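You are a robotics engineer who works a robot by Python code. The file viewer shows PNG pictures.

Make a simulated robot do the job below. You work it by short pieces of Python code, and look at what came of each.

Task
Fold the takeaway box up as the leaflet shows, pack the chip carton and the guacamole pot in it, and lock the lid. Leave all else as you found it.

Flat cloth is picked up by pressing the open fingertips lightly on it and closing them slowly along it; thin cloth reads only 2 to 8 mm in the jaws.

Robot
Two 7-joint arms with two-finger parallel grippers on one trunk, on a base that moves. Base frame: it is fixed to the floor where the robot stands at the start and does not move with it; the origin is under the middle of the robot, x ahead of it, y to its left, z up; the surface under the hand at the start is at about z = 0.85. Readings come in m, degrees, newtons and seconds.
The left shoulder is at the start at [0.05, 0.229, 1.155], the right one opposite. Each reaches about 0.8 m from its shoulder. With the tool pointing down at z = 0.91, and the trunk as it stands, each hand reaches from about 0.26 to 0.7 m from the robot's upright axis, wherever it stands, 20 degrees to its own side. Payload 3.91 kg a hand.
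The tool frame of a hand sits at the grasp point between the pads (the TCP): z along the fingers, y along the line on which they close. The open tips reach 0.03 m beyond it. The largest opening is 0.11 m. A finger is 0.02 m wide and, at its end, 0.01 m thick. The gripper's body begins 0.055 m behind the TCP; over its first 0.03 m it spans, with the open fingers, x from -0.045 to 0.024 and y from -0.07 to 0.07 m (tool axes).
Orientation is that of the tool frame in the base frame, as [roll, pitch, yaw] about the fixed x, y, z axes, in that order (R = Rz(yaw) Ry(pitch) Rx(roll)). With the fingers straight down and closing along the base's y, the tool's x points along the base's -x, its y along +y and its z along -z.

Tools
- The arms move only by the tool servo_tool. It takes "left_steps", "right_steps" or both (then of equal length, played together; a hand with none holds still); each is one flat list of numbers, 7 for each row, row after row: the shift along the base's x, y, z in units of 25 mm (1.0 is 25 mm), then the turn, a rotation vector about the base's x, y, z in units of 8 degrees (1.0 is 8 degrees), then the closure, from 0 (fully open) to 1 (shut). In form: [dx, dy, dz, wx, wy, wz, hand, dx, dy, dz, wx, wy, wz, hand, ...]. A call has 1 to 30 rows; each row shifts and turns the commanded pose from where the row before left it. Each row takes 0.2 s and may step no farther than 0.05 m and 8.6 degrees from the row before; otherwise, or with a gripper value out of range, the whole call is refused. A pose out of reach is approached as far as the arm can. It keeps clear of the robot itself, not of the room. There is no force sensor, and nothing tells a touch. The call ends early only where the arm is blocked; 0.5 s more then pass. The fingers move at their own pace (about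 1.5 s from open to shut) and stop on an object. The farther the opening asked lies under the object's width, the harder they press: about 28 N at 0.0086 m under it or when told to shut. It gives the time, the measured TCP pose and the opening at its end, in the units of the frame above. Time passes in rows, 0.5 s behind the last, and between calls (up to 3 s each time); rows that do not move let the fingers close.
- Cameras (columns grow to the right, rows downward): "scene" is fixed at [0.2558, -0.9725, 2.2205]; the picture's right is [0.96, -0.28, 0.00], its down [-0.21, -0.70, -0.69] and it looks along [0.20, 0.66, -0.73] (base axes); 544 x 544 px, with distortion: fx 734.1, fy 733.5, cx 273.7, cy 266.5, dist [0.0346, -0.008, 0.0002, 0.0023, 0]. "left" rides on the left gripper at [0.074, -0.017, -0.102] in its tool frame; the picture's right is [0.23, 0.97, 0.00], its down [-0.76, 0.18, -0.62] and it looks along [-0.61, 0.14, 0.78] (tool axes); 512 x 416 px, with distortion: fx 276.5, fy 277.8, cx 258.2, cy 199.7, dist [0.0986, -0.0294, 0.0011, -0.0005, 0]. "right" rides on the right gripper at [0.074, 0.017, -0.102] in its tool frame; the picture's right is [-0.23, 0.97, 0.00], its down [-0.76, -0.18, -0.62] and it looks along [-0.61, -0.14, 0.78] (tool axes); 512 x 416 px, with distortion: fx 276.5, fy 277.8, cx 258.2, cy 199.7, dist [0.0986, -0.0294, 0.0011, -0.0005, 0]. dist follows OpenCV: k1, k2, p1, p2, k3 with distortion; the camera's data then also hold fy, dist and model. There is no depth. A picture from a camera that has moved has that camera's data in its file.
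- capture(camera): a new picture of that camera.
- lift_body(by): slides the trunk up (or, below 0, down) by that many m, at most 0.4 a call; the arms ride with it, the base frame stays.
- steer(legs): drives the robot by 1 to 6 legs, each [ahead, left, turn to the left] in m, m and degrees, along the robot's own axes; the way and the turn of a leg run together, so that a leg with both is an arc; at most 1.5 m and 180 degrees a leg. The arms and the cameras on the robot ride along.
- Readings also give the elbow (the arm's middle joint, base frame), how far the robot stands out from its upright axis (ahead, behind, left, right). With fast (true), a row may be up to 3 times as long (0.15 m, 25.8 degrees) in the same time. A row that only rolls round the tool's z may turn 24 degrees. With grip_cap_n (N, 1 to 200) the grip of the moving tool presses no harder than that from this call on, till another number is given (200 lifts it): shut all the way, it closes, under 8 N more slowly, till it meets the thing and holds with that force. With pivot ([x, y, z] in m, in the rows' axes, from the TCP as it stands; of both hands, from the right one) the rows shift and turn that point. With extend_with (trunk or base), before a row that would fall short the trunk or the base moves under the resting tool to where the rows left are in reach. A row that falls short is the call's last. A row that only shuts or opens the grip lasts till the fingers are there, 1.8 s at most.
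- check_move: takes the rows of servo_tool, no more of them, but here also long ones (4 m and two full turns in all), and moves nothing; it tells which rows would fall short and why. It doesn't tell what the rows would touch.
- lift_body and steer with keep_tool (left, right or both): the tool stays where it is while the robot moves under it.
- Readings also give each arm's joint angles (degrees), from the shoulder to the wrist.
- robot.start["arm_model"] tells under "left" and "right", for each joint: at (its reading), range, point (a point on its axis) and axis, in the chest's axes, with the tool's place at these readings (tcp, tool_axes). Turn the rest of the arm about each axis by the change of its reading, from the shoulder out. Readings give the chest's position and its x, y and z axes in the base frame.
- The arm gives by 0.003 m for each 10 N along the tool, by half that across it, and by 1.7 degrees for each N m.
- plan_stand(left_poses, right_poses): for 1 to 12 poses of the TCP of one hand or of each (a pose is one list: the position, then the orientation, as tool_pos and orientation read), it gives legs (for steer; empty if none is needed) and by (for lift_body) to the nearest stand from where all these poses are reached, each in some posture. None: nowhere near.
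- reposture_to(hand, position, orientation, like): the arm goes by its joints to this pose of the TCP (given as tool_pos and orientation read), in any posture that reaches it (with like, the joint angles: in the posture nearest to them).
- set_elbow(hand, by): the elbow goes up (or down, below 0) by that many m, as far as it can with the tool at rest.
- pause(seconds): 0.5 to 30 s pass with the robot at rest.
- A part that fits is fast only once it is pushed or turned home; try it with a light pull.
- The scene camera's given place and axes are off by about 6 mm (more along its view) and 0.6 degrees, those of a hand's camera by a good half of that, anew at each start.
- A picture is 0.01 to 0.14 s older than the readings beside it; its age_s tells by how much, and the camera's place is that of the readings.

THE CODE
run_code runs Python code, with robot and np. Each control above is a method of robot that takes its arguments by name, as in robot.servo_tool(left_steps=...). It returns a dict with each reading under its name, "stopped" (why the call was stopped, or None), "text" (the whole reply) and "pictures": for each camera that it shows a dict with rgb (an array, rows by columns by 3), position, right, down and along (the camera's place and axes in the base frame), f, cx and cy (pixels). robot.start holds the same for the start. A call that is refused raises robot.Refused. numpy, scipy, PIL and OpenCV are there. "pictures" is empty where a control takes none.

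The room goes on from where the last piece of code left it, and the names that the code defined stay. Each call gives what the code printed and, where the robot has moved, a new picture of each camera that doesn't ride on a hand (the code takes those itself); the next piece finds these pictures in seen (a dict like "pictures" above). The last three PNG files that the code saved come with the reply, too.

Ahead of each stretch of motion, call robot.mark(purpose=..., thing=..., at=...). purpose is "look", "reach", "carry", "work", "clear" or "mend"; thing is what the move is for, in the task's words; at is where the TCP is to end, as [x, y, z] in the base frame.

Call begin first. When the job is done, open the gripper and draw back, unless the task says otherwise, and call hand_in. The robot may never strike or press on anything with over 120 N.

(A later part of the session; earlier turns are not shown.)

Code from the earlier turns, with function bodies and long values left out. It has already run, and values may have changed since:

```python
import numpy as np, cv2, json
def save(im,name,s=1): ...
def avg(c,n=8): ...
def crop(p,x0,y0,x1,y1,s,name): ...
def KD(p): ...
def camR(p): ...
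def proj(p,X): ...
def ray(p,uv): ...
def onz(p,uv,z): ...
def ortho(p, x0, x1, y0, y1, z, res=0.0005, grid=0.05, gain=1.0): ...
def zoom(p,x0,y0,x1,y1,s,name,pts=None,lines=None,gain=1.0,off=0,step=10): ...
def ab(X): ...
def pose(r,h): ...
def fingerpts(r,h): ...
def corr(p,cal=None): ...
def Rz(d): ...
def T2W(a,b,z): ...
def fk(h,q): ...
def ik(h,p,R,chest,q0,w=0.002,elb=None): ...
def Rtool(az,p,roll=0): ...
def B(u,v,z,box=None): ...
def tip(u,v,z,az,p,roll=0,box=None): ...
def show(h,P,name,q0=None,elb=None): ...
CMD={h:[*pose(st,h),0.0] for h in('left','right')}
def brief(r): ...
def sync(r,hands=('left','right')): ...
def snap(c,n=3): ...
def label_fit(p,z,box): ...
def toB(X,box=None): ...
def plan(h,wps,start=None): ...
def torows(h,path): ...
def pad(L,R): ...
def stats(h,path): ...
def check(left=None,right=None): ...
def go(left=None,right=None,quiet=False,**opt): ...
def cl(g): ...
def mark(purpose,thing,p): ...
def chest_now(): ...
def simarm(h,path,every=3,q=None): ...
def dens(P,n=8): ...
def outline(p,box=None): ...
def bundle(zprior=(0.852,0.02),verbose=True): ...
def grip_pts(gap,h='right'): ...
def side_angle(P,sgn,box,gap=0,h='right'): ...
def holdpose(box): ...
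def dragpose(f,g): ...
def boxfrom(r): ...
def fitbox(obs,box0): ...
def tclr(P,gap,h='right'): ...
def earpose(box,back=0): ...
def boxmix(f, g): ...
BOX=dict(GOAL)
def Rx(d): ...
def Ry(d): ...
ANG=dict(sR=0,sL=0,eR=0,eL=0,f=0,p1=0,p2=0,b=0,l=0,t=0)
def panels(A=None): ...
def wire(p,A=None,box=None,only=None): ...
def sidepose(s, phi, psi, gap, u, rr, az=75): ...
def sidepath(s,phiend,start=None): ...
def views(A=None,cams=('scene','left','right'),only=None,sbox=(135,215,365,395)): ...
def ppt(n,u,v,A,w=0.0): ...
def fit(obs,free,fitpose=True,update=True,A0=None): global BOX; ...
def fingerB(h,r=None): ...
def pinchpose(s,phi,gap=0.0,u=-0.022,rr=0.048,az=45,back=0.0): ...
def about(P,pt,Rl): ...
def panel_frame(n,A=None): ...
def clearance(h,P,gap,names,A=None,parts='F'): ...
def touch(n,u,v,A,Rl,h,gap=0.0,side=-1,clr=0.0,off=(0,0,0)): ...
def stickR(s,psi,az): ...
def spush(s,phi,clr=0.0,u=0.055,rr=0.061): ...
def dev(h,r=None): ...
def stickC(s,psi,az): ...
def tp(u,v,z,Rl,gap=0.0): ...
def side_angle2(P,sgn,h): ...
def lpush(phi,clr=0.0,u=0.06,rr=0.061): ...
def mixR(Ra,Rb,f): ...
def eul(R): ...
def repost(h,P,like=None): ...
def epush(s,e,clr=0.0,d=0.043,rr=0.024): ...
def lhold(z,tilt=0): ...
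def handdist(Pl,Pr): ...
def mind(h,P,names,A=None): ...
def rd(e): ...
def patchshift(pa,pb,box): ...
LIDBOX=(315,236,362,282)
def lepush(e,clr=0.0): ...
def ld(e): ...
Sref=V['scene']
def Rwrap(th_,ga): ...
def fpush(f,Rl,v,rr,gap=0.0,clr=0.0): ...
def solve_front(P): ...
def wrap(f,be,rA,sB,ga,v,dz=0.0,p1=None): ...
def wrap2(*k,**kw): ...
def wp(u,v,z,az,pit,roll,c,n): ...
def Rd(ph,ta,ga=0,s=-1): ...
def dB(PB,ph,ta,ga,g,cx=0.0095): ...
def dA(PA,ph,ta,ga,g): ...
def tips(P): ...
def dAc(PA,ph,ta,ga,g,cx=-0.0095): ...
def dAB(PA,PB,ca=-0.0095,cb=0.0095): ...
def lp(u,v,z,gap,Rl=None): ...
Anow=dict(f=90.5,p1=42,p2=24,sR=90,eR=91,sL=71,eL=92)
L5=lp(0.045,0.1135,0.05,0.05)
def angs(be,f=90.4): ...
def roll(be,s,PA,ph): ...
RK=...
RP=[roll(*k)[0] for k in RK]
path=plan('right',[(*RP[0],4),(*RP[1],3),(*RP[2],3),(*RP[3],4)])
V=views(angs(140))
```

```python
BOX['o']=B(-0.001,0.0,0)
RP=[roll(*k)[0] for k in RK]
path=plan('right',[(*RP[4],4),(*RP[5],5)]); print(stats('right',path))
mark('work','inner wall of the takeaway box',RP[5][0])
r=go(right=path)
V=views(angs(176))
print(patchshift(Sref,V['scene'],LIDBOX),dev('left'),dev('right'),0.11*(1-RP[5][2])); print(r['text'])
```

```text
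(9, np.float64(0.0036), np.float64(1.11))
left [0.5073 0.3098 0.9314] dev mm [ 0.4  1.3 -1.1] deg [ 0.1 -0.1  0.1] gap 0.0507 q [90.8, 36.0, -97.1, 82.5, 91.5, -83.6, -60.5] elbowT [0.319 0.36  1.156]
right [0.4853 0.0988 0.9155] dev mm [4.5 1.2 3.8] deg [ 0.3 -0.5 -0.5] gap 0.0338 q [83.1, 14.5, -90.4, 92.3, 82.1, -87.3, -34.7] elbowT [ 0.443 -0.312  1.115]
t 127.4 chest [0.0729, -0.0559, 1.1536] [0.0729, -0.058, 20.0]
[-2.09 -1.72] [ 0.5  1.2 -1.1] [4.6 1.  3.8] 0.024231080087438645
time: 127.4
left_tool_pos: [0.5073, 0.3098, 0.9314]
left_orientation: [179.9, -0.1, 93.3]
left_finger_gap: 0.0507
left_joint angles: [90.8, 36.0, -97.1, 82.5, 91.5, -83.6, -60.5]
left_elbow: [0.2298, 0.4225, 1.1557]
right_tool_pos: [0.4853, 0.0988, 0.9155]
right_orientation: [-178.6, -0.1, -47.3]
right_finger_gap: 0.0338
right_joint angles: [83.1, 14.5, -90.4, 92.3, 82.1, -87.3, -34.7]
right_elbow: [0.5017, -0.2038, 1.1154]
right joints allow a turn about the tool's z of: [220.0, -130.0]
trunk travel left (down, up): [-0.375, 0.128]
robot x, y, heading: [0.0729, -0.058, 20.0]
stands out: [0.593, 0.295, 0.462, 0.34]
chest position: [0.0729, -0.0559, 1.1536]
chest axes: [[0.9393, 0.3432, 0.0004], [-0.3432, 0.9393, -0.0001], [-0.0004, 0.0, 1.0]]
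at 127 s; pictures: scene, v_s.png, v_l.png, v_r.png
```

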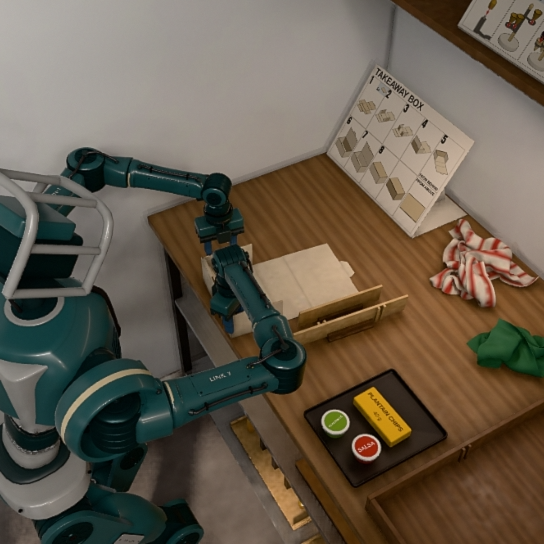

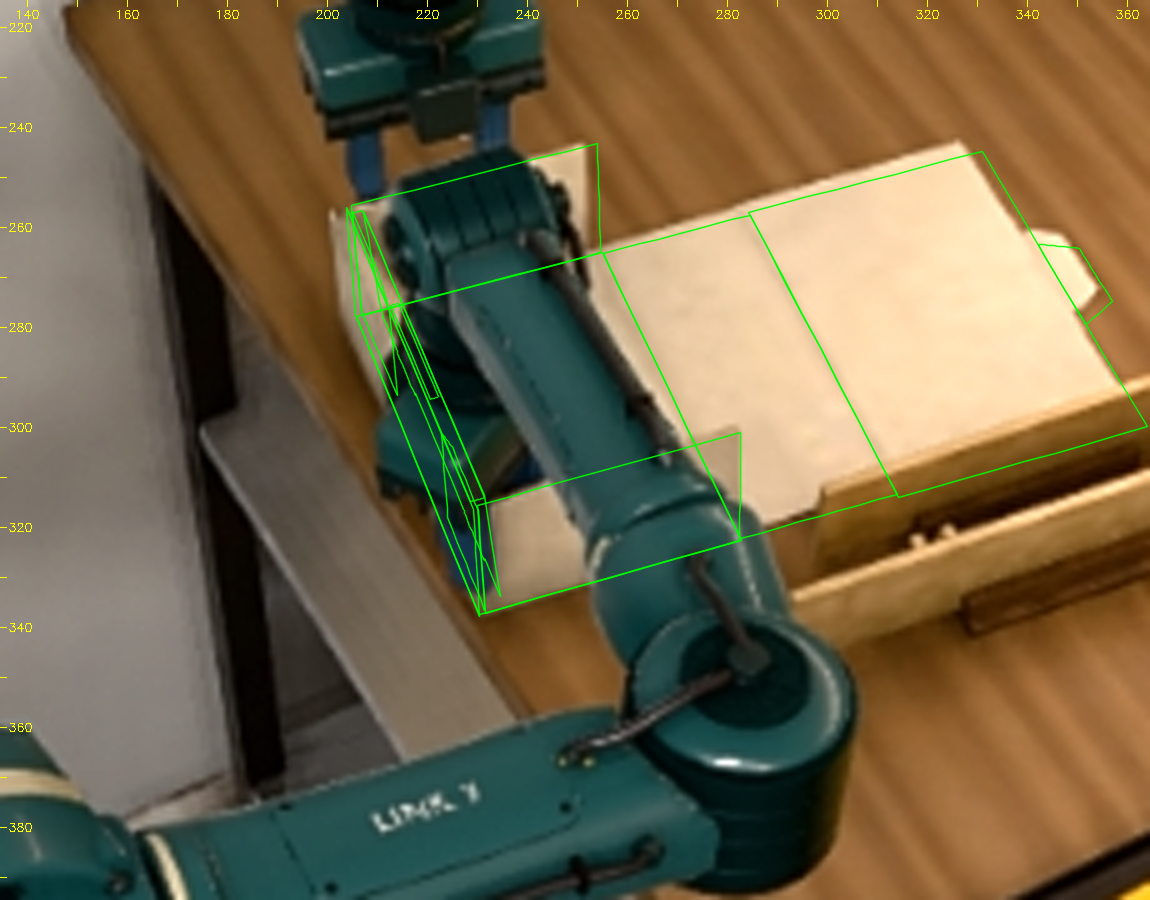

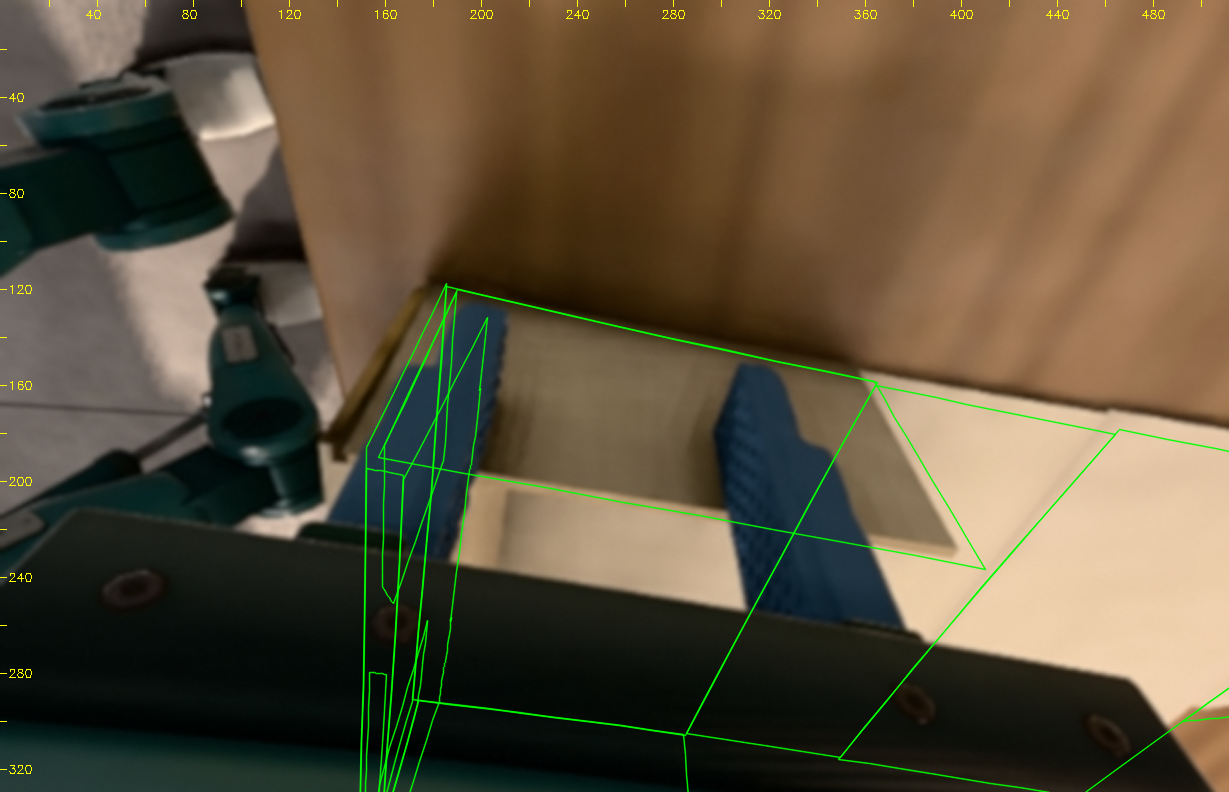

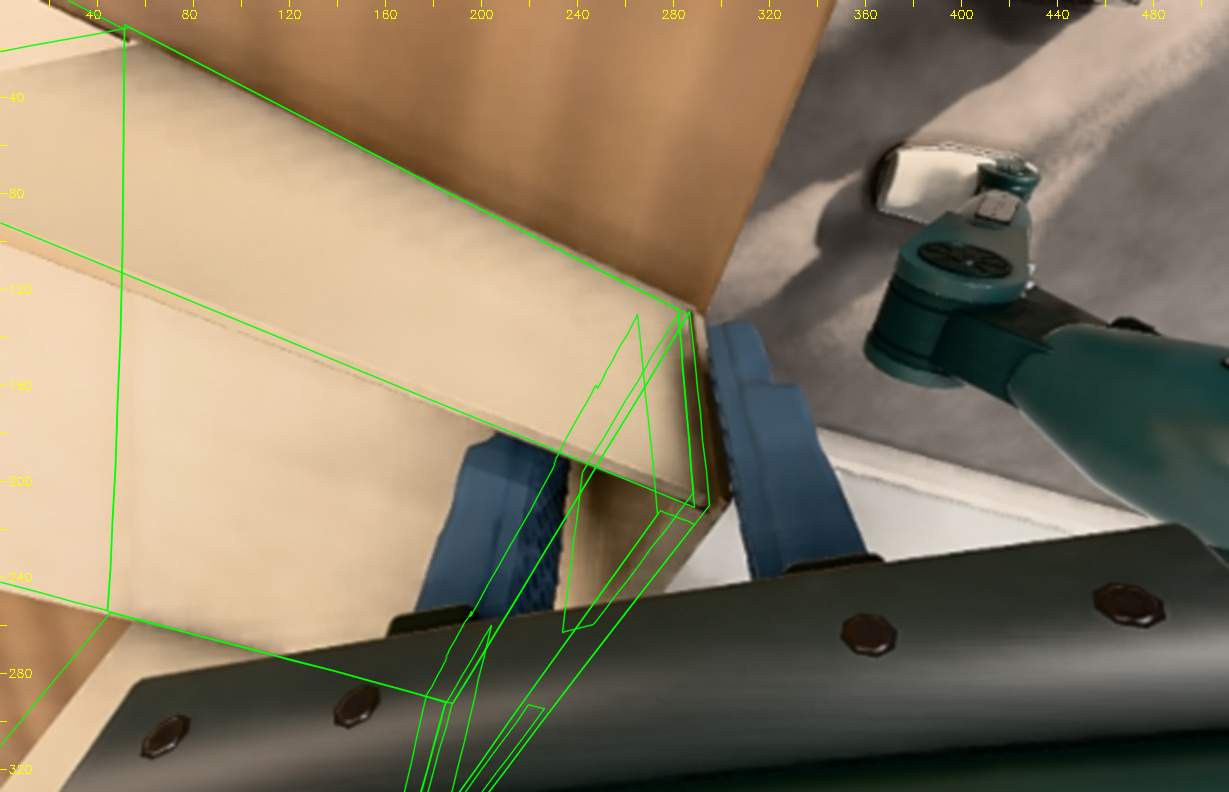

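```python
pr=V['right']; pl=V['left']; ps=V['scene']
zoom(pr,220,110,340,260,7,'z1.png',gain=1.6,off=30)
zoom(pl,120,110,240,240,8,'z2.png',gain=1.9,off=10)
zoom(ps,190,235,250,345,9,'z3.png',gain=1.3)
print(fingerB('right'))
```

```text
[[ 0.02   -0.0758  0.0334]
 [ 0.0277 -0.0695  0.0336]
 [ 0.0327 -0.0913  0.0334]
 [ 0.0404 -0.0849  0.0337]
 [-0.0061 -0.0973  0.0326]
 [-0.0138 -0.1037  0.0323]
 [ 0.0066 -0.1127  0.0326]
 [-0.0011 -0.1191  0.0324]]
at 127 s; pictures: z1.png, z2.png, z3.png
```

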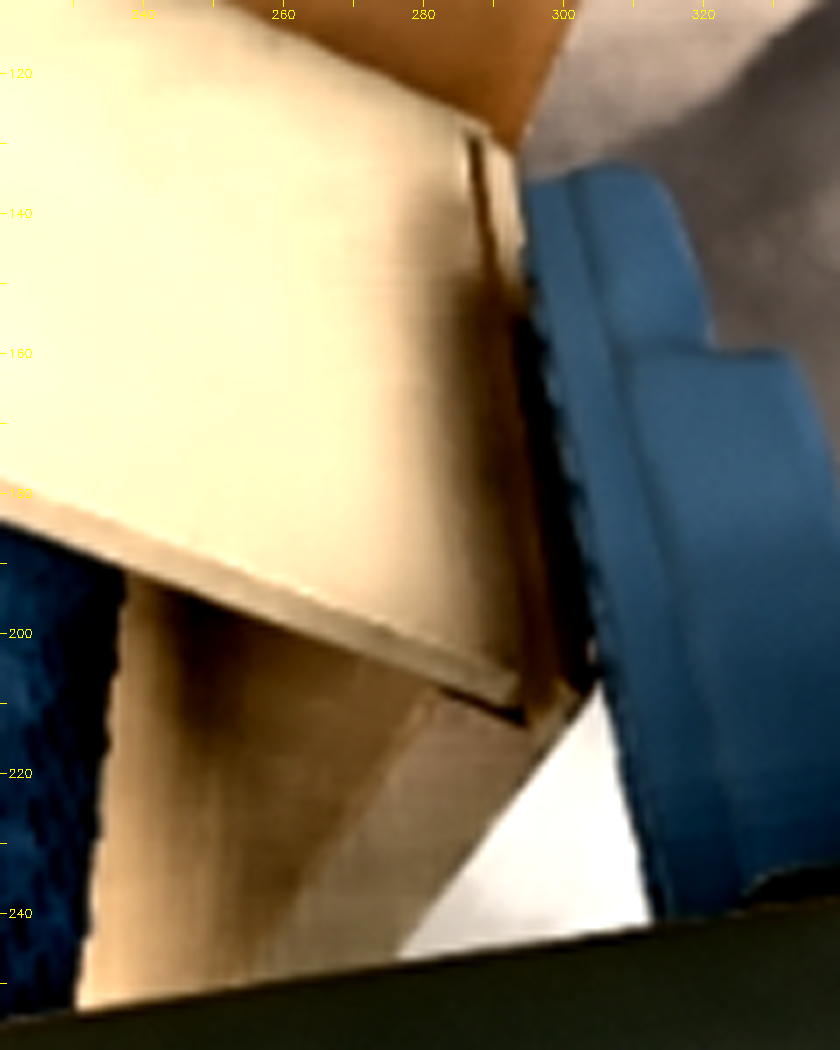

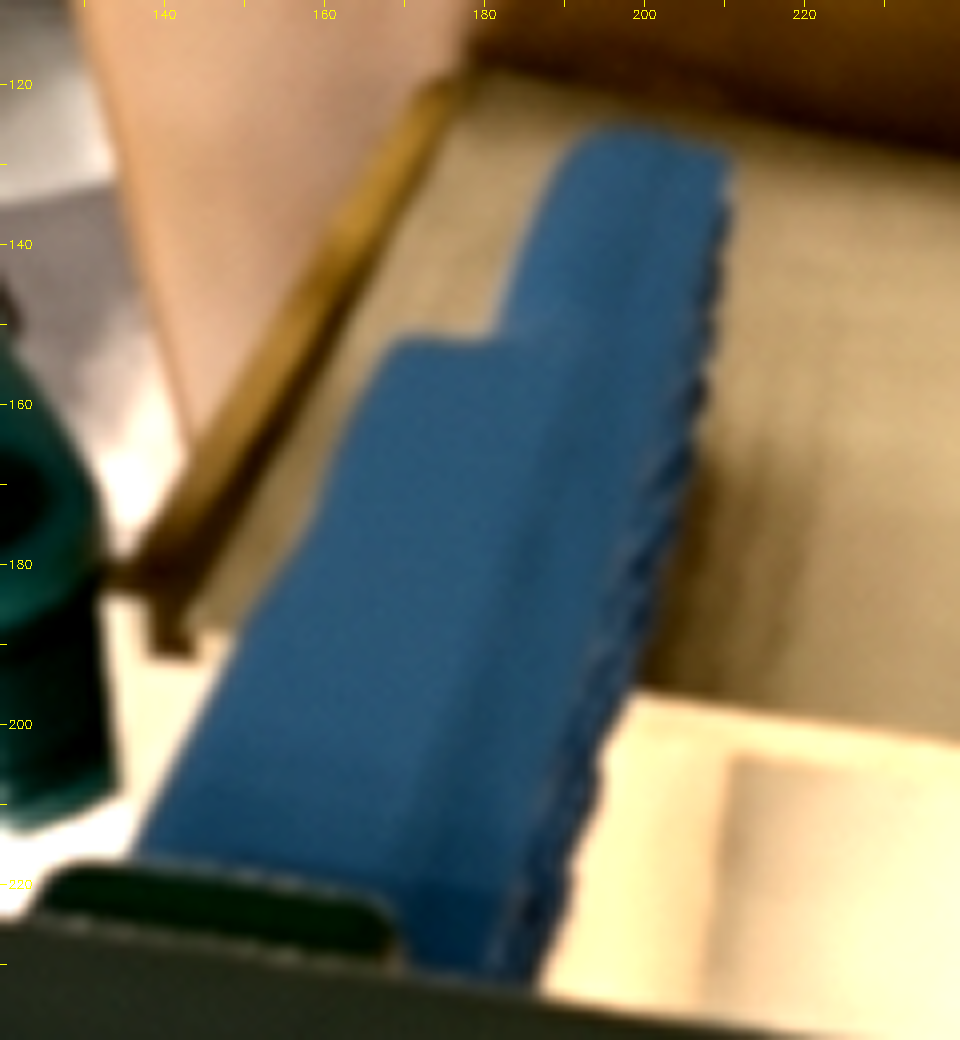

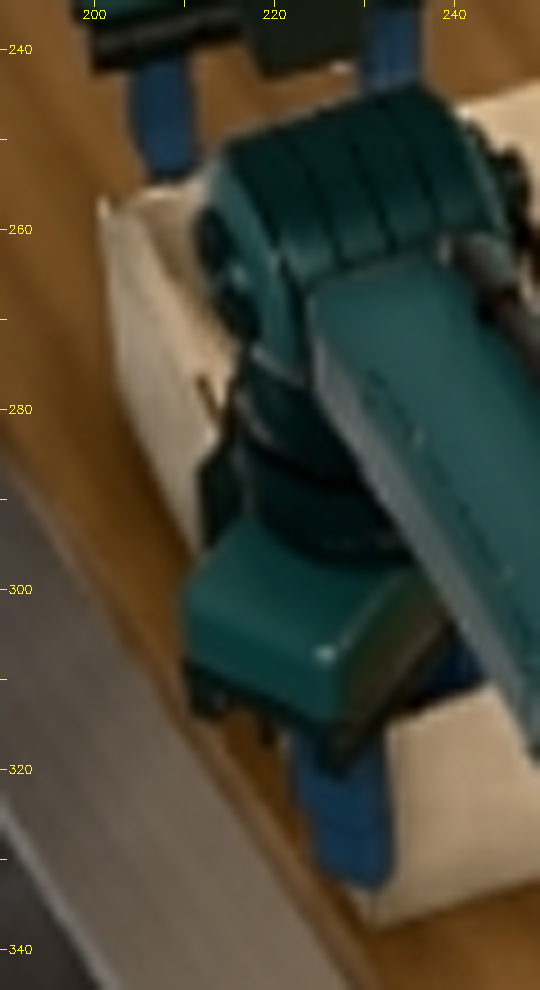

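```python
obs=[(pl,'f',-.078,.103,-.0011,(132,182.5)),(pl,'f',0,.103,0,(175,118)),(pl,'sL',.131,.181,0,(397.5,230.5)),(pl,'base',.132,.102,.001,(357.5,154.5)),(pl,'l',.213,.103,.001,(462,170)),
(pr,'f',0,-.103,0,(291,129.5)),(pr,'f',-.078,-.103,-.0011,(303.5,207.5)),(pr,'sR',.131,-.102,0,(57,18)),(ps,'l',.345,.103,0,(326.5,243)),(ps,'sL',.131,.181,0,(251.7,243.5)),(ps,'sR',.131,-.181,0,(282.3,300.5))]
ANG.update(angs(162)); ANG['p1']=98; ANG['p2']=64
b,A=fit(obs,['f','sL','sR'],update=True)
print(fingerB('right'),fingerB('left'))
zoom(pr,0,0,512,330,2.4,'v_r.png',step=20,lines=wire(pr,A)); zoom(pl,0,0,512,330,2.4,'v_l.png',step=20,lines=wire(pl,A))
```

```text
resid [-0.3  1.3 -0.7 -0.5  0.3  0.5 -0.1 -0.   0.1  0.8 -0.5 -0.6 -0.6  1.2 -0.1  0.2  0.4  0.2 -0.9 -0.1 -0.4  0.2]
box T [0.494  0.0815 0.8525] yaw -8.07 {'f': 90.3, 'sL': 90.5, 'sR': 89.2}
[[ 0.0222 -0.0751  0.0334]
 [ 0.0301 -0.0689  0.0336]
 [ 0.0344 -0.0909  0.0334]
 [ 0.0423 -0.0848  0.0337]
 [-0.0045 -0.0957  0.0326]
 [-0.0124 -0.1019  0.0323]
 [ 0.0077 -0.1116  0.0326]
 [-0.0002 -0.1177  0.0324]] [[0.029  0.1054 0.0488]
 [0.019  0.1057 0.0488]
 [0.0296 0.1254 0.0489]
 [0.0196 0.1257 0.0489]
 [0.0797 0.1039 0.0489]
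 [0.0897 0.1036 0.0489]
 [0.0803 0.1239 0.049 ]
 [0.0903 0.1236 0.049 ]]
at 127 s; pictures: v_r.png, v_l.png
```

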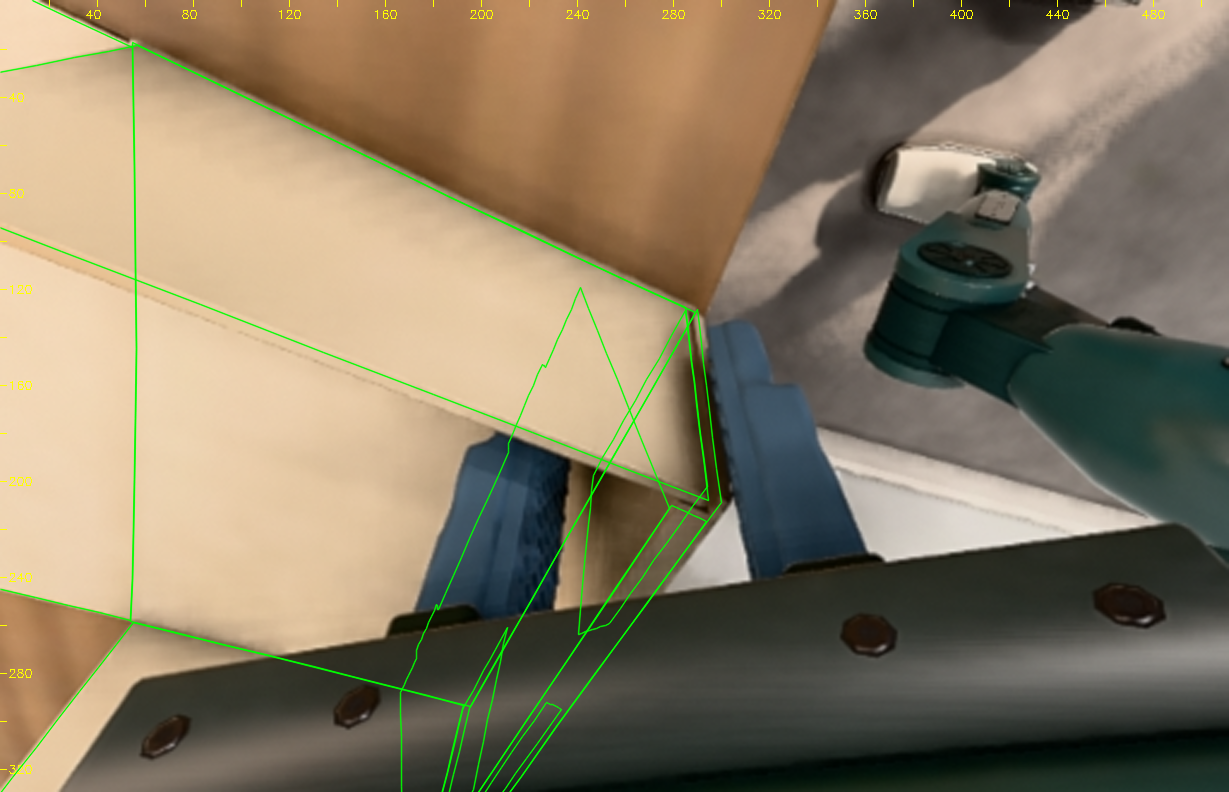

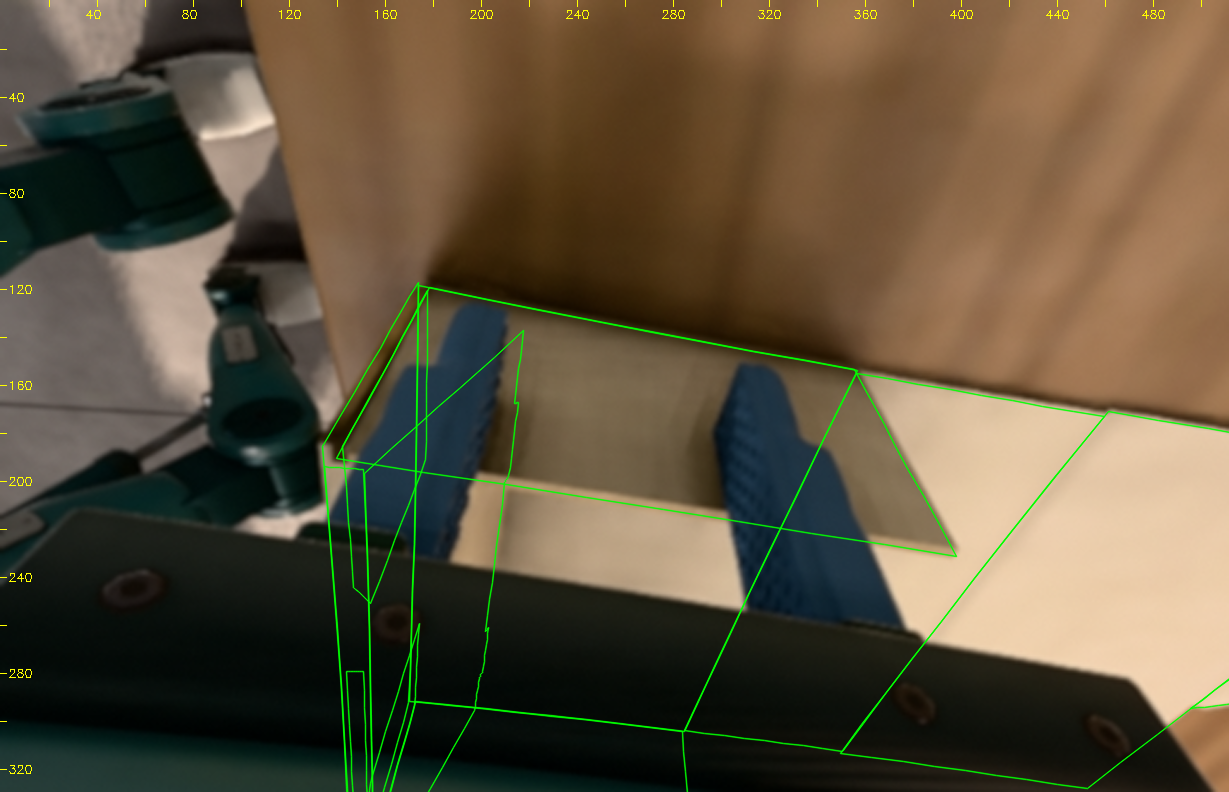

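```python
def pin(PAc,ph,uB,ta=0):
    """A's +x tip corner at PAc, B's -x tip corner at u=uB"""
    s,c=np.sin(np.radians(ph)),np.cos(np.radians(ph)); h=(uB-PAc[0]+0.019*s)/c
    return dAc(PAc,ph,ta,0,h/np.cos(np.radians(ta)),0.0095)
S1=pin((0.0008,-0.1075,0.030),27,0.030); S2=pin((-0.0013,-0.095,0.021),13,0.0345); S3=pin((-0.0015,-0.072,0.009),0,0.040)
for S in (S1,S2,S3): print(tips(S),0.11*(1-S[2]),{n:v[0] for n,v in clearance('right',S,0.11*(1-S[2]),['f','sR','i'],angs(155)).items()},{n:v[0] for n,v in clearance('right',S,0.11*(1-S[2]),['p','sR'],angs(155),'B').items()},round(handdist(CMD['left'],S),3))
path=plan('right',[(*S1,3),(*S2,3),(*S3,4)]); print(stats('right',path)); simarm('right',path,every=3)
for S in path: print(tips(S),{n:v[0] for n,v in clearance('right',S,0.11*(1-S[2]),['f','sR','i'],angs(155)).items()})
```

```text
[[-0.0035, -0.099, 0.03], [0.0386, -0.0882, 0.03], [0.03, -0.0713, 0.03]] 0.042452909679317474 {'f': 0.0015, 'sR': 0.0045, 'i': 0.0006} {'p': 0.0378, 'sR': 0.037} 0.085
[[-0.0034, -0.0857, 0.021], [0.0388, -0.0857, 0.021], [0.0345, -0.0672, 0.021]] 0.04112818269038911 {'f': 0.0013, 'sR': 0.0077, 'i': 0.001} {'p': 0.0288, 'sR': 0.028} 0.089
[[-0.0015, -0.0625, 0.009], [0.04, -0.072, 0.009], [0.04, -0.053, 0.009]] 0.0415 {'f': 0.0016, 'sR': 0.0295, 'i': 0.0011} {'p': 0.0169, 'sR': 0.0223} 0.083
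(10, np.float64(0.0069), np.float64(4.97))
2 [ 83.  13. -90.  90.  83. -88. -25.] err 0.000 0.0 elb [ 0.444 -0.305  1.114] wr [ 0.497 -0.009  1.103]
5 [ 81.  11. -90.  87.  82. -88. -12.] err 0.000 0.0 elb [ 0.443 -0.296  1.108] wr [ 0.499 -0.001  1.094]
8 [ 80.   8. -90.  83.  81. -87.  -2.] err 0.000 0.0 elb [ 0.442 -0.28   1.101] wr [0.504 0.014 1.083]
9 [ 80.   8. -90.  82.  80. -87.  -0.] err 0.000 0.0 elb [ 0.442 -0.277  1.1  ] wr [0.504 0.017 1.082]
[[-0.0006, -0.1019, 0.0293], [0.0296, -0.0921, 0.0296], [0.0186, -0.0766, 0.0296]] {'f': 0.0008, 'sR': 0.0036, 'i': 0.0}
[[-0.0024, -0.1015, 0.0298], [0.0353, -0.0896, 0.0299], [0.0255, -0.0734, 0.0299]] {'f': 0.0026, 'sR': 0.0047, 'i': 0.0001}
[[-0.0035, -0.099, 0.03], [0.0386, -0.0882, 0.03], [0.03, -0.0713, 0.03]] {'f': 0.0015, 'sR': 0.0045, 'i': 0.0006}
[[-0.0037, -0.0951, 0.0283], [0.0389, -0.0878, 0.0283], [0.0317, -0.0702, 0.0283]] {'f': 0.0013, 'sR': 0.0037, 'i': 0.0014}
[[-0.0036, -0.0905, 0.0247], [0.0388, -0.0872, 0.0247], [0.0331, -0.069, 0.0247]] {'f': 0.0008, 'sR': 0.0041, 'i': 0.0013}
[[-0.0034, -0.0857, 0.021], [0.0388, -0.0857, 0.021], [0.0345, -0.0672, 0.021]] {'f': 0.0013, 'sR': 0.0077, 'i': 0.001}
[[-0.0031, -0.0798, 0.0176], [0.0391, -0.0827, 0.0176], [0.0361, -0.0639, 0.0176]] {'f': 0.0017, 'sR': 0.0132, 'i': 0.0011}
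[[-0.0025, -0.0726, 0.014], [0.0395, -0.0784, 0.014], [0.0378, -0.0595, 0.014]] {'f': 0.0017, 'sR': 0.02, 'i': 0.0011}
[[-0.0019, -0.0662, 0.0108], [0.0398, -0.0744, 0.0108], [0.0392, -0.0554, 0.0108]] {'f': 0.0016, 'sR': 0.0262, 'i': 0.0011}
[[-0.0015, -0.0625, 0.009], [0.04, -0.072, 0.009], [0.04, -0.053, 0.009]] {'f': 0.0016, 'sR': 0.0295, 'i': 0.0011}
at 127 s; pictures: none, as the robot has not moved
```

```python
S3=pin((-0.0015,-0.072,0.008),0,0.040)
S4=dA((-0.0012,-0.0625,0.0095),0,0,0,0.020); S5=dA((-0.0012,-0.0625,0.0105),0,0,0,0.0092); S5=(S5[0],S5[1],1.0)
path=plan('right',[(*S1,3),(*S2,3),(*S3,4),(*S4,3),(*S5,4)]); path+=[path[-1]]*2; print(stats('right',path))
mark('work','inner wall of the takeaway box',S5[0])
r=go(right=path,grip_cap_n=200)
V=views(dict(p1=80,p2=100))
print(patchshift(Sref,V['scene'],LIDBOX),dev('left'),dev('right')); print(r['text'][:300])
```

```text
(19, np.float64(0.0076), np.float64(4.97))
left [0.5069 0.309  0.9328] dev mm [0.  0.5 0.3] deg [0.1 0.2 0.2] gap 0.0506 q [90.7, 36.0, -97.1, 82.4, 91.4, -83.6, -60.4] elbowT [0.32  0.359 1.154]
right [0.4734 0.1296 0.8908] dev mm [ 1.7  0.7 -2.2] deg [ 0.1 -0.1 -0.2] gap 0.0088 q [79.5, 8.0, -90.4, 85.2, 79.8, -87.3, 2.8] elbowT [ 0.438 -0.279  1.097]
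t 131.6 chest [0.0733, -0.0552, 1.1537] [0.0729, -0.058, 20.0]
[-1.   -1.41] [0.1 0.4 0.3] [ 1.8  0.5 -2.2]
time: 131.6
left_tool_pos: [0.5069, 0.309, 0.9328]
left_orientation: [-179.8, -0.1, 93.4]
left_finger_gap: 0.0506
left_joint angles: [90.7, 36.0, -97.1, 82.4, 91.4, -83.6, -60.4]
left_elbow: [0.2303, 0.4218, 1.1535]
right_tool_pos: [0.4734, 0.1296, 0.8908]
right_orientation: [-179.9, 0.1, -85.2]
rig
at 132 s; pictures: scene, v_s.png, v_l.png, v_r.png
```

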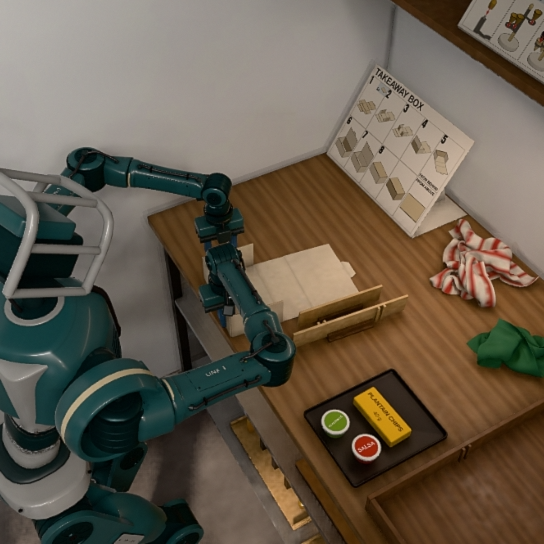

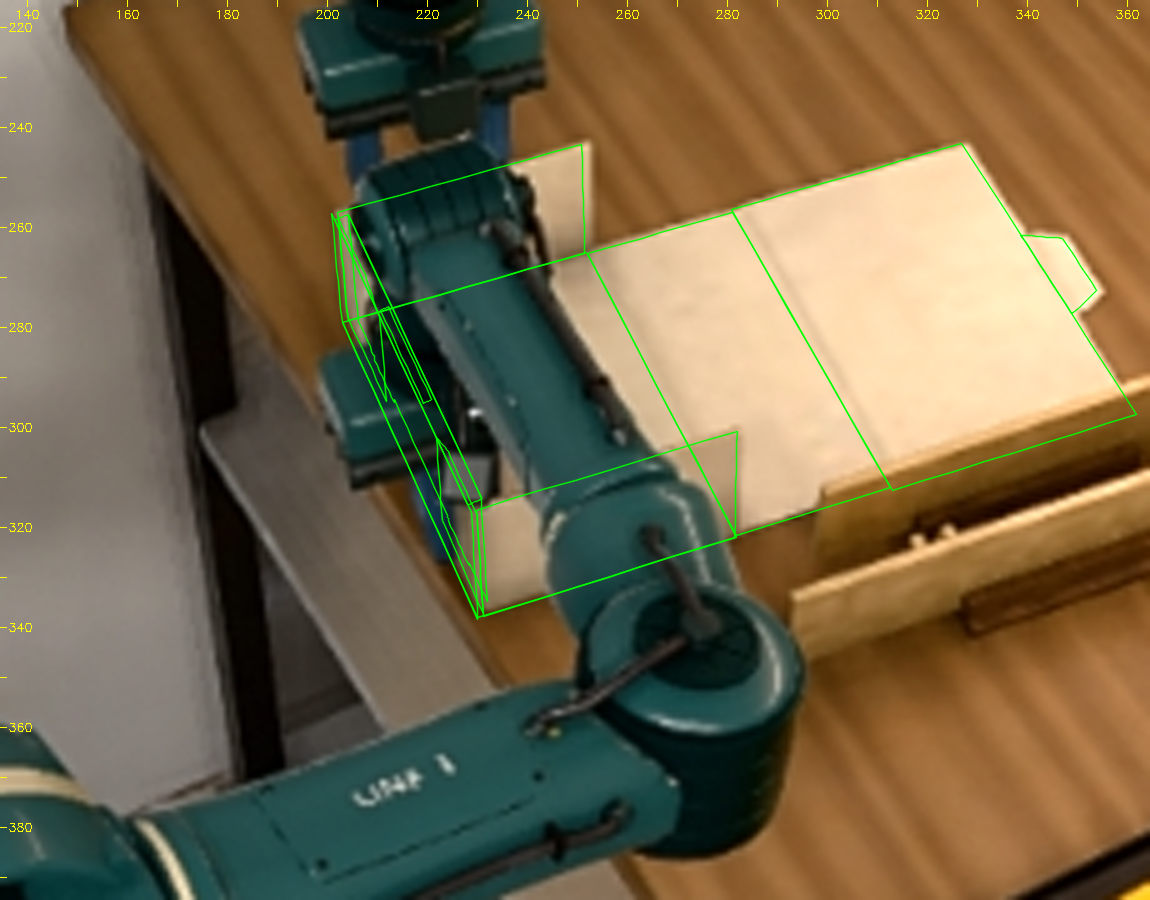

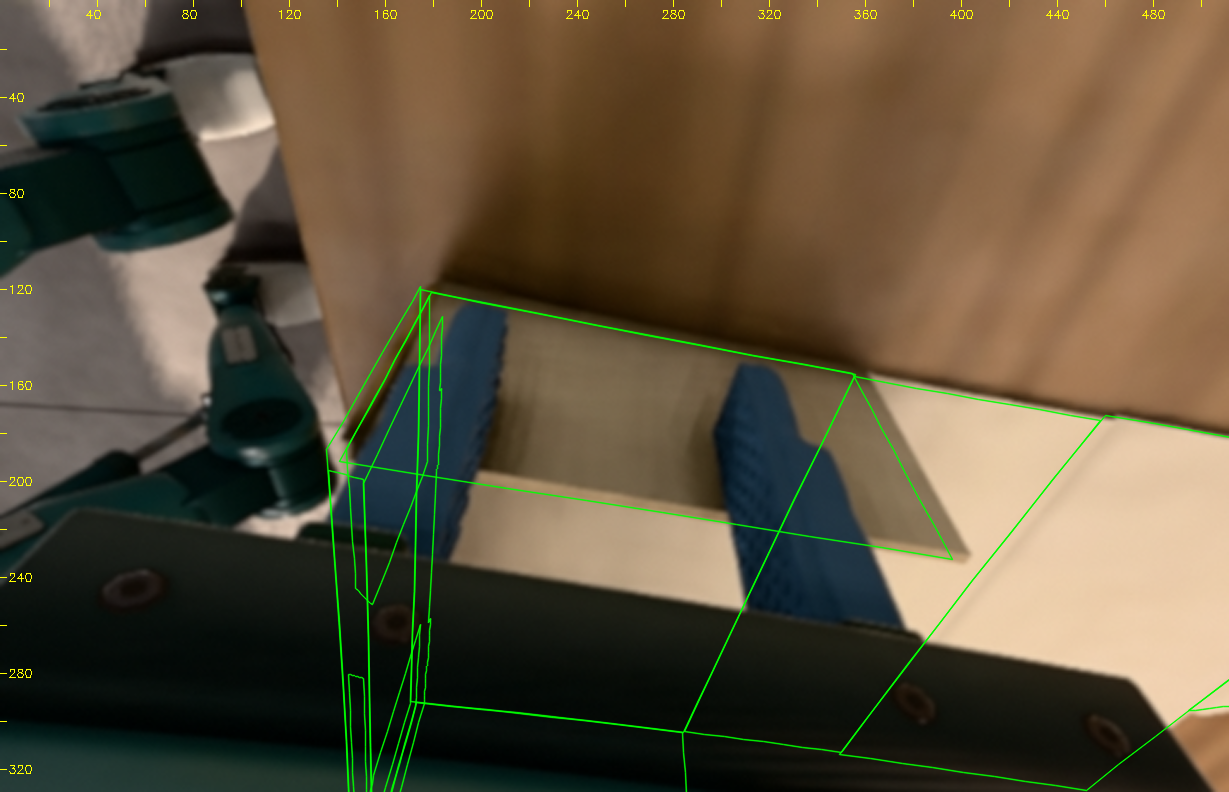

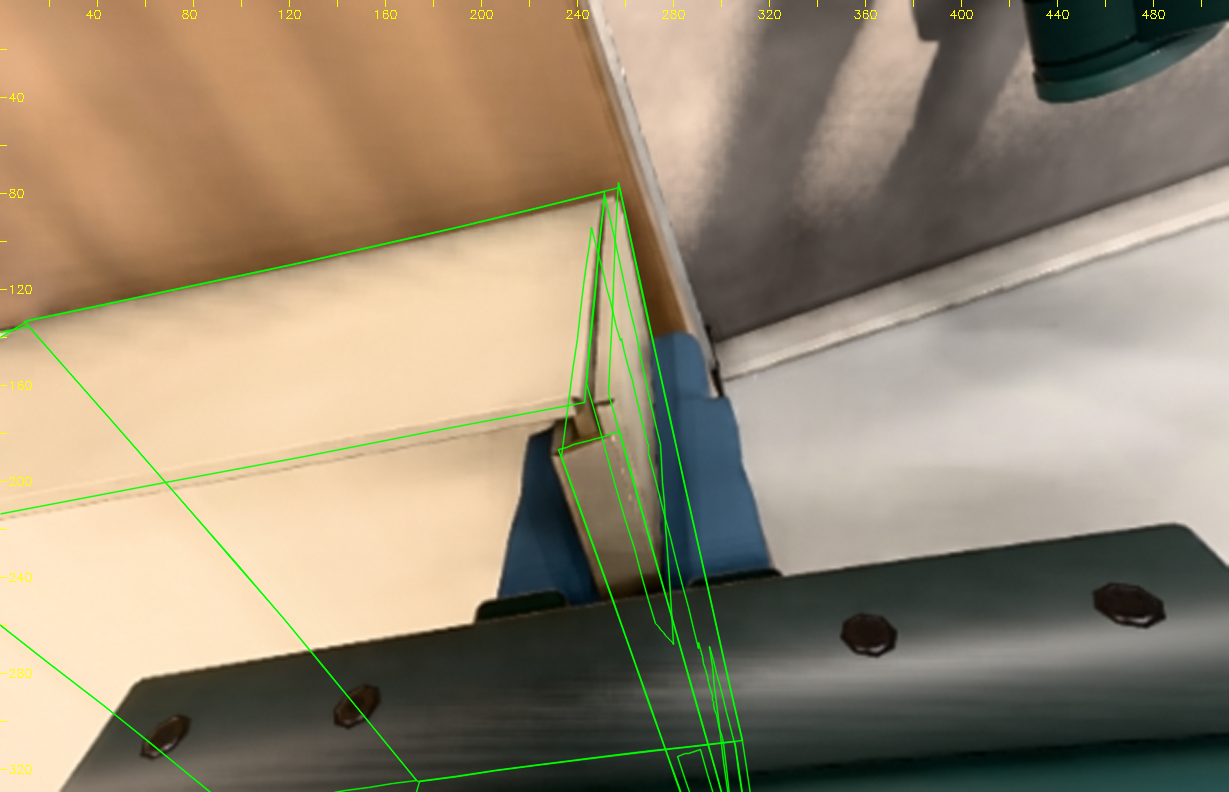

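```python
pr=V['right']; pl=V['left']; ps=V['scene']
zoom(pr,210,140,290,255,10,'z1.png',gain=1.3,off=10)
zoom(pl,120,160,180,230,14,'z2.png',gain=1.3,off=10)
for p1 in (50,60,70,80,90,100):
    A=dict(p1=p1,p2=180-p1,f=90); q=proj(corr(pr),np.array([B(*ppt('p',u,-.098,A,-.0011)) for u in(-.078,-.085)])); d=q[1]-q[0]; print(p1,q.round(1).tolist(),d.round(1),round(np.degrees(np.arctan2(d[1],-d[0])),1))
```

```text
50 [[261.6, 180.4], [241.1, 194.4]] [-20.5  14. ] 34.4
60 [[261.0, 180.8], [238.1, 192.9]] [-22.9  12.2] 27.9
70 [[260.4, 181.1], [235.8, 191.0]] [-24.6   9.9] 22.0
80 [[259.7, 181.3], [234.2, 188.8]] [-25.4   7.5] 16.3
90 [[259.0, 181.5], [233.5, 186.3]] [-25.5   4.8] 10.7
100 [[258.3, 181.6], [233.5, 183.7]] [-24.7   2.1] 4.9
at 132 s; pictures: z1.png, z2.png
```

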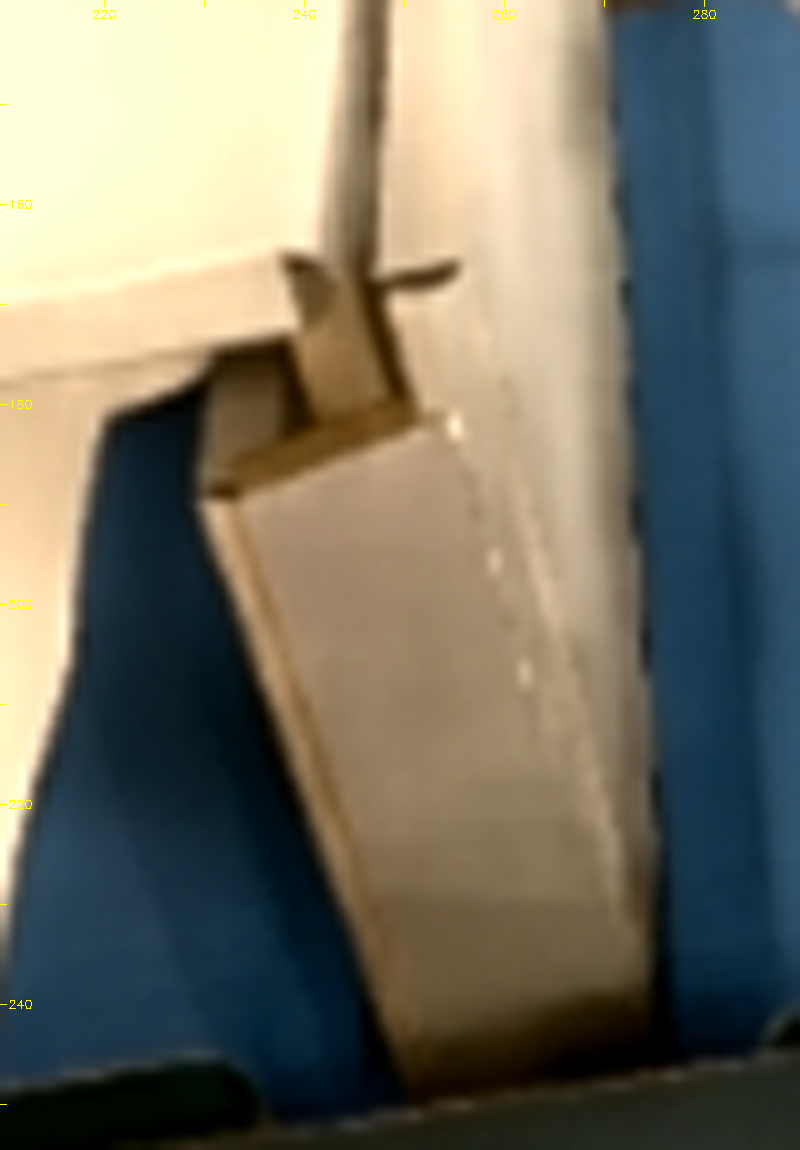

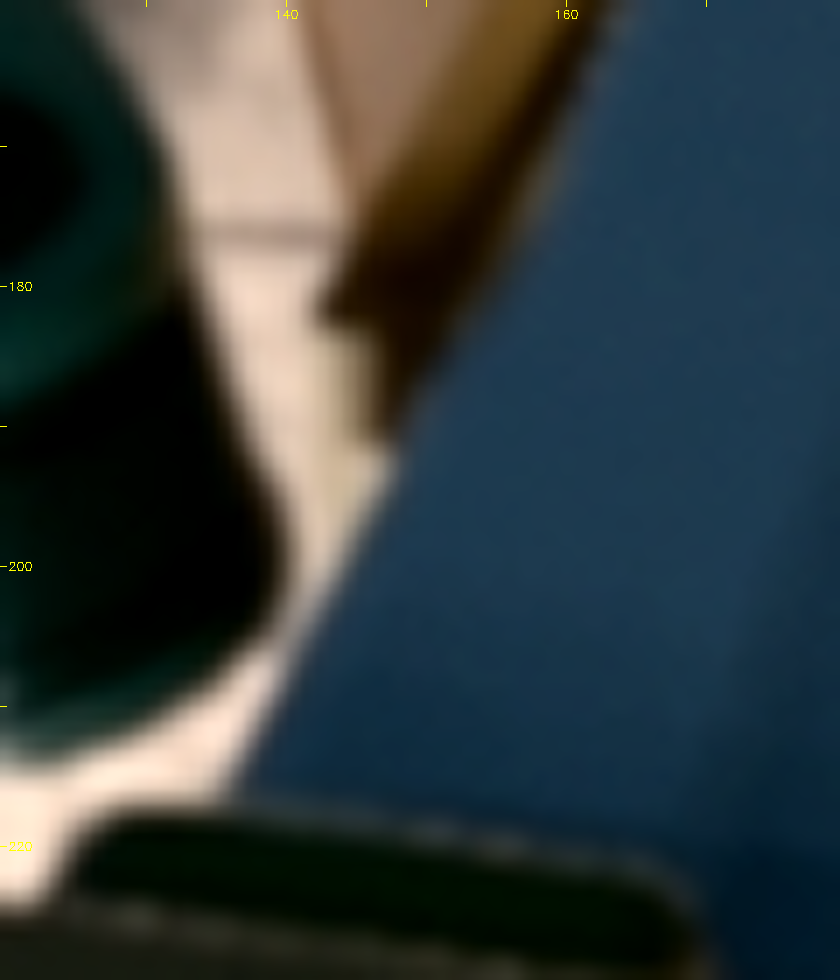

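```python
obs=[(pl,'f',-.078,.103,-.0011,(142,182.3)),(pl,'sL',.131,.181,0,(403,232)),(pl,'base',.132,.102,.001,(361,155.5)),(pl,'l',.213,.103,.001,(465,172.5)),
(pr,'f',0,-.103,0,(255,81)),(pr,'f',-.078,-.103,-.0011,(255.5,165.5)),(pr,'sR',.131,-.102,0,(9,134.5)),(ps,'l',.345,.103,0,(328,243)),(ps,'sL',.131,.181,0,(252.5,243)),(ps,'sR',.131,-.181,0,(282,300.7))]
ANG.update(p1=70,p2=110)
b,A=fit(obs,['f','sL','sR'],update=True)
print(fingerB('right').mean(0),fingerB('left'))
P1=lp(0.040,0.118,0.088,0.025); P2=lp(0.008,0.082,0.093,0.0); P3=lp(0.0035,0.068,0.084,0.0); P4=lp(0.0035,0.068,0.0705,0.0)
pathL=plan('left',[(*P1,3),(*P2,3),(*P3,2),(*P4,3)]); print(stats('left',pathL)); simarm('left',pathL,every=3)
for P in pathL: g=0.11*(1-P[2]); print({k:v[0] for k,v in clearance('left',P,g,['sL','f','p']).items()},round(handdist(P,CMD['right']),3))
print(r['right_elbow'])
```

```text
resid [-1.2  1.2  0.2  0.3  0.   0.5 -0.2  1.   0.  -0.6 -0.3  1.6  0.2 -0.   0.3  0.3 -0.5 -0.1  0.4 -0.2]
box T [0.4966 0.0827 0.8525] yaw -8.61 {'f': 90.0, 'sL': 90.2, 'sR': 89.0}
[ 0.0034 -0.0635  0.0083] [[0.0251 0.1032 0.0504]
 [0.0151 0.1034 0.0504]
 [0.0254 0.1232 0.0504]
 [0.0154 0.1234 0.0504]
 [0.0757 0.1023 0.0502]
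 [0.0857 0.1021 0.0502]
 [0.076  0.1223 0.0502]
 [0.086  0.1221 0.0502]]
(11, np.float64(0.0206), np.float64(0.55))
2 [ 95.  39. -96.  86.  94. -88. -59.] err 0.000 0.0 elb [0.311 0.37  1.172] wr [0.554 0.193 1.16 ]
5 [ 95.  40. -95.  96.  94. -88. -50.] err 0.000 0.0 elb [0.306 0.376 1.176] wr [0.517 0.163 1.165]
8 [ 94.  39. -96.  98.  93. -86. -47.] err 0.000 0.0 elb [0.31  0.372 1.17 ] wr [0.51  0.149 1.151]
10 [ 93.  39. -96.  98.  92. -85. -47.] err 0.000 0.0 elb [0.31  0.372 1.166] wr [0.51  0.149 1.143]
{'sL': 0.0018, 'f': 0.0164, 'p': 0.0117} 0.085
{'sL': 0.0047, 'f': 0.0185, 'p': 0.0144} 0.086
{'sL': 0.0118, 'f': 0.0217, 'p': 0.0175} 0.088
{'sL': 0.0126, 'f': 0.019, 'p': 0.0133} 0.081
{'sL': 0.0144, 'f': 0.0161, 'p': 0.0131} 0.063
{'sL': 0.0179, 'f': 0.0161, 'p': 0.0137} 0.05
{'sL': 0.0222, 'f': 0.0126, 'p': 0.0104} 0.041
{'sL': 0.0245, 'f': 0.0071, 'p': 0.0049} 0.037
{'sL': 0.0237, 'f': 0.0022, 'p': 0.0005} 0.037
{'sL': 0.0237, 'f': 0.0012, 'p': 0.0006} 0.037
{'sL': 0.0237, 'f': 0.0012, 'p': 0.0002} 0.037
[0.4902, -0.1732, 1.0967]
at 132 s; pictures: none, as the robot has not moved
```

```python
R0=CMD['right']; Rdn=(R0[0]+[0,0,-0.004],R0[1],1.0)
pathR=[tuple(R0)]*8+plan('right',[(*Rdn,3)])
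pathL+= [pathL[-1]]; pathR+=[pathR[-1]]
mark('work','top of the inner wall of the takeaway box',P4[0])
r=go(left=pathL,right=pathR,grip_cap_n=14)
V=views(dict(p1=90,p2=90))
print(patchshift(Sref,V['scene'],LIDBOX),dev('left'),dev('right'),fingerB('left').mean(0),fingerB('right').mean(0))
zoom(V['right'],210,140,290,255,10,'v_l.png',gain=1.3,off=10)
```

```text
left [0.4648 0.2601 0.9618] dev mm [ 1.4 -0.7  8.8] deg [ 0.1 -0.6  0.1] gap 0.0 q [93.6, 38.9, -95.7, 97.9, 92.0, -85.9, -46.9] elbowT [0.307 0.369 1.172]
right [0.4726 0.1293 0.8903] dev mm [0.9 0.4 1.3] deg [-0.1 -0.  -0.1] gap 0.0092 q [79.2, 7.8, -90.5, 84.6, 79.7, -87.2, 2.3] elbowT [ 0.443 -0.276  1.099]
t 134.1 chest [0.0722, -0.056, 1.1552] [0.0729, -0.0579, 20.0]
[-1.51 -1.81] [ 1.4 -0.8  8.8] [0.9 0.3 1.3] [0.0052 0.0672 0.0793] [ 0.0025 -0.0639  0.0078]
at 135 s; pictures: scene, v_s.png, v_r.png, v_l.png
```

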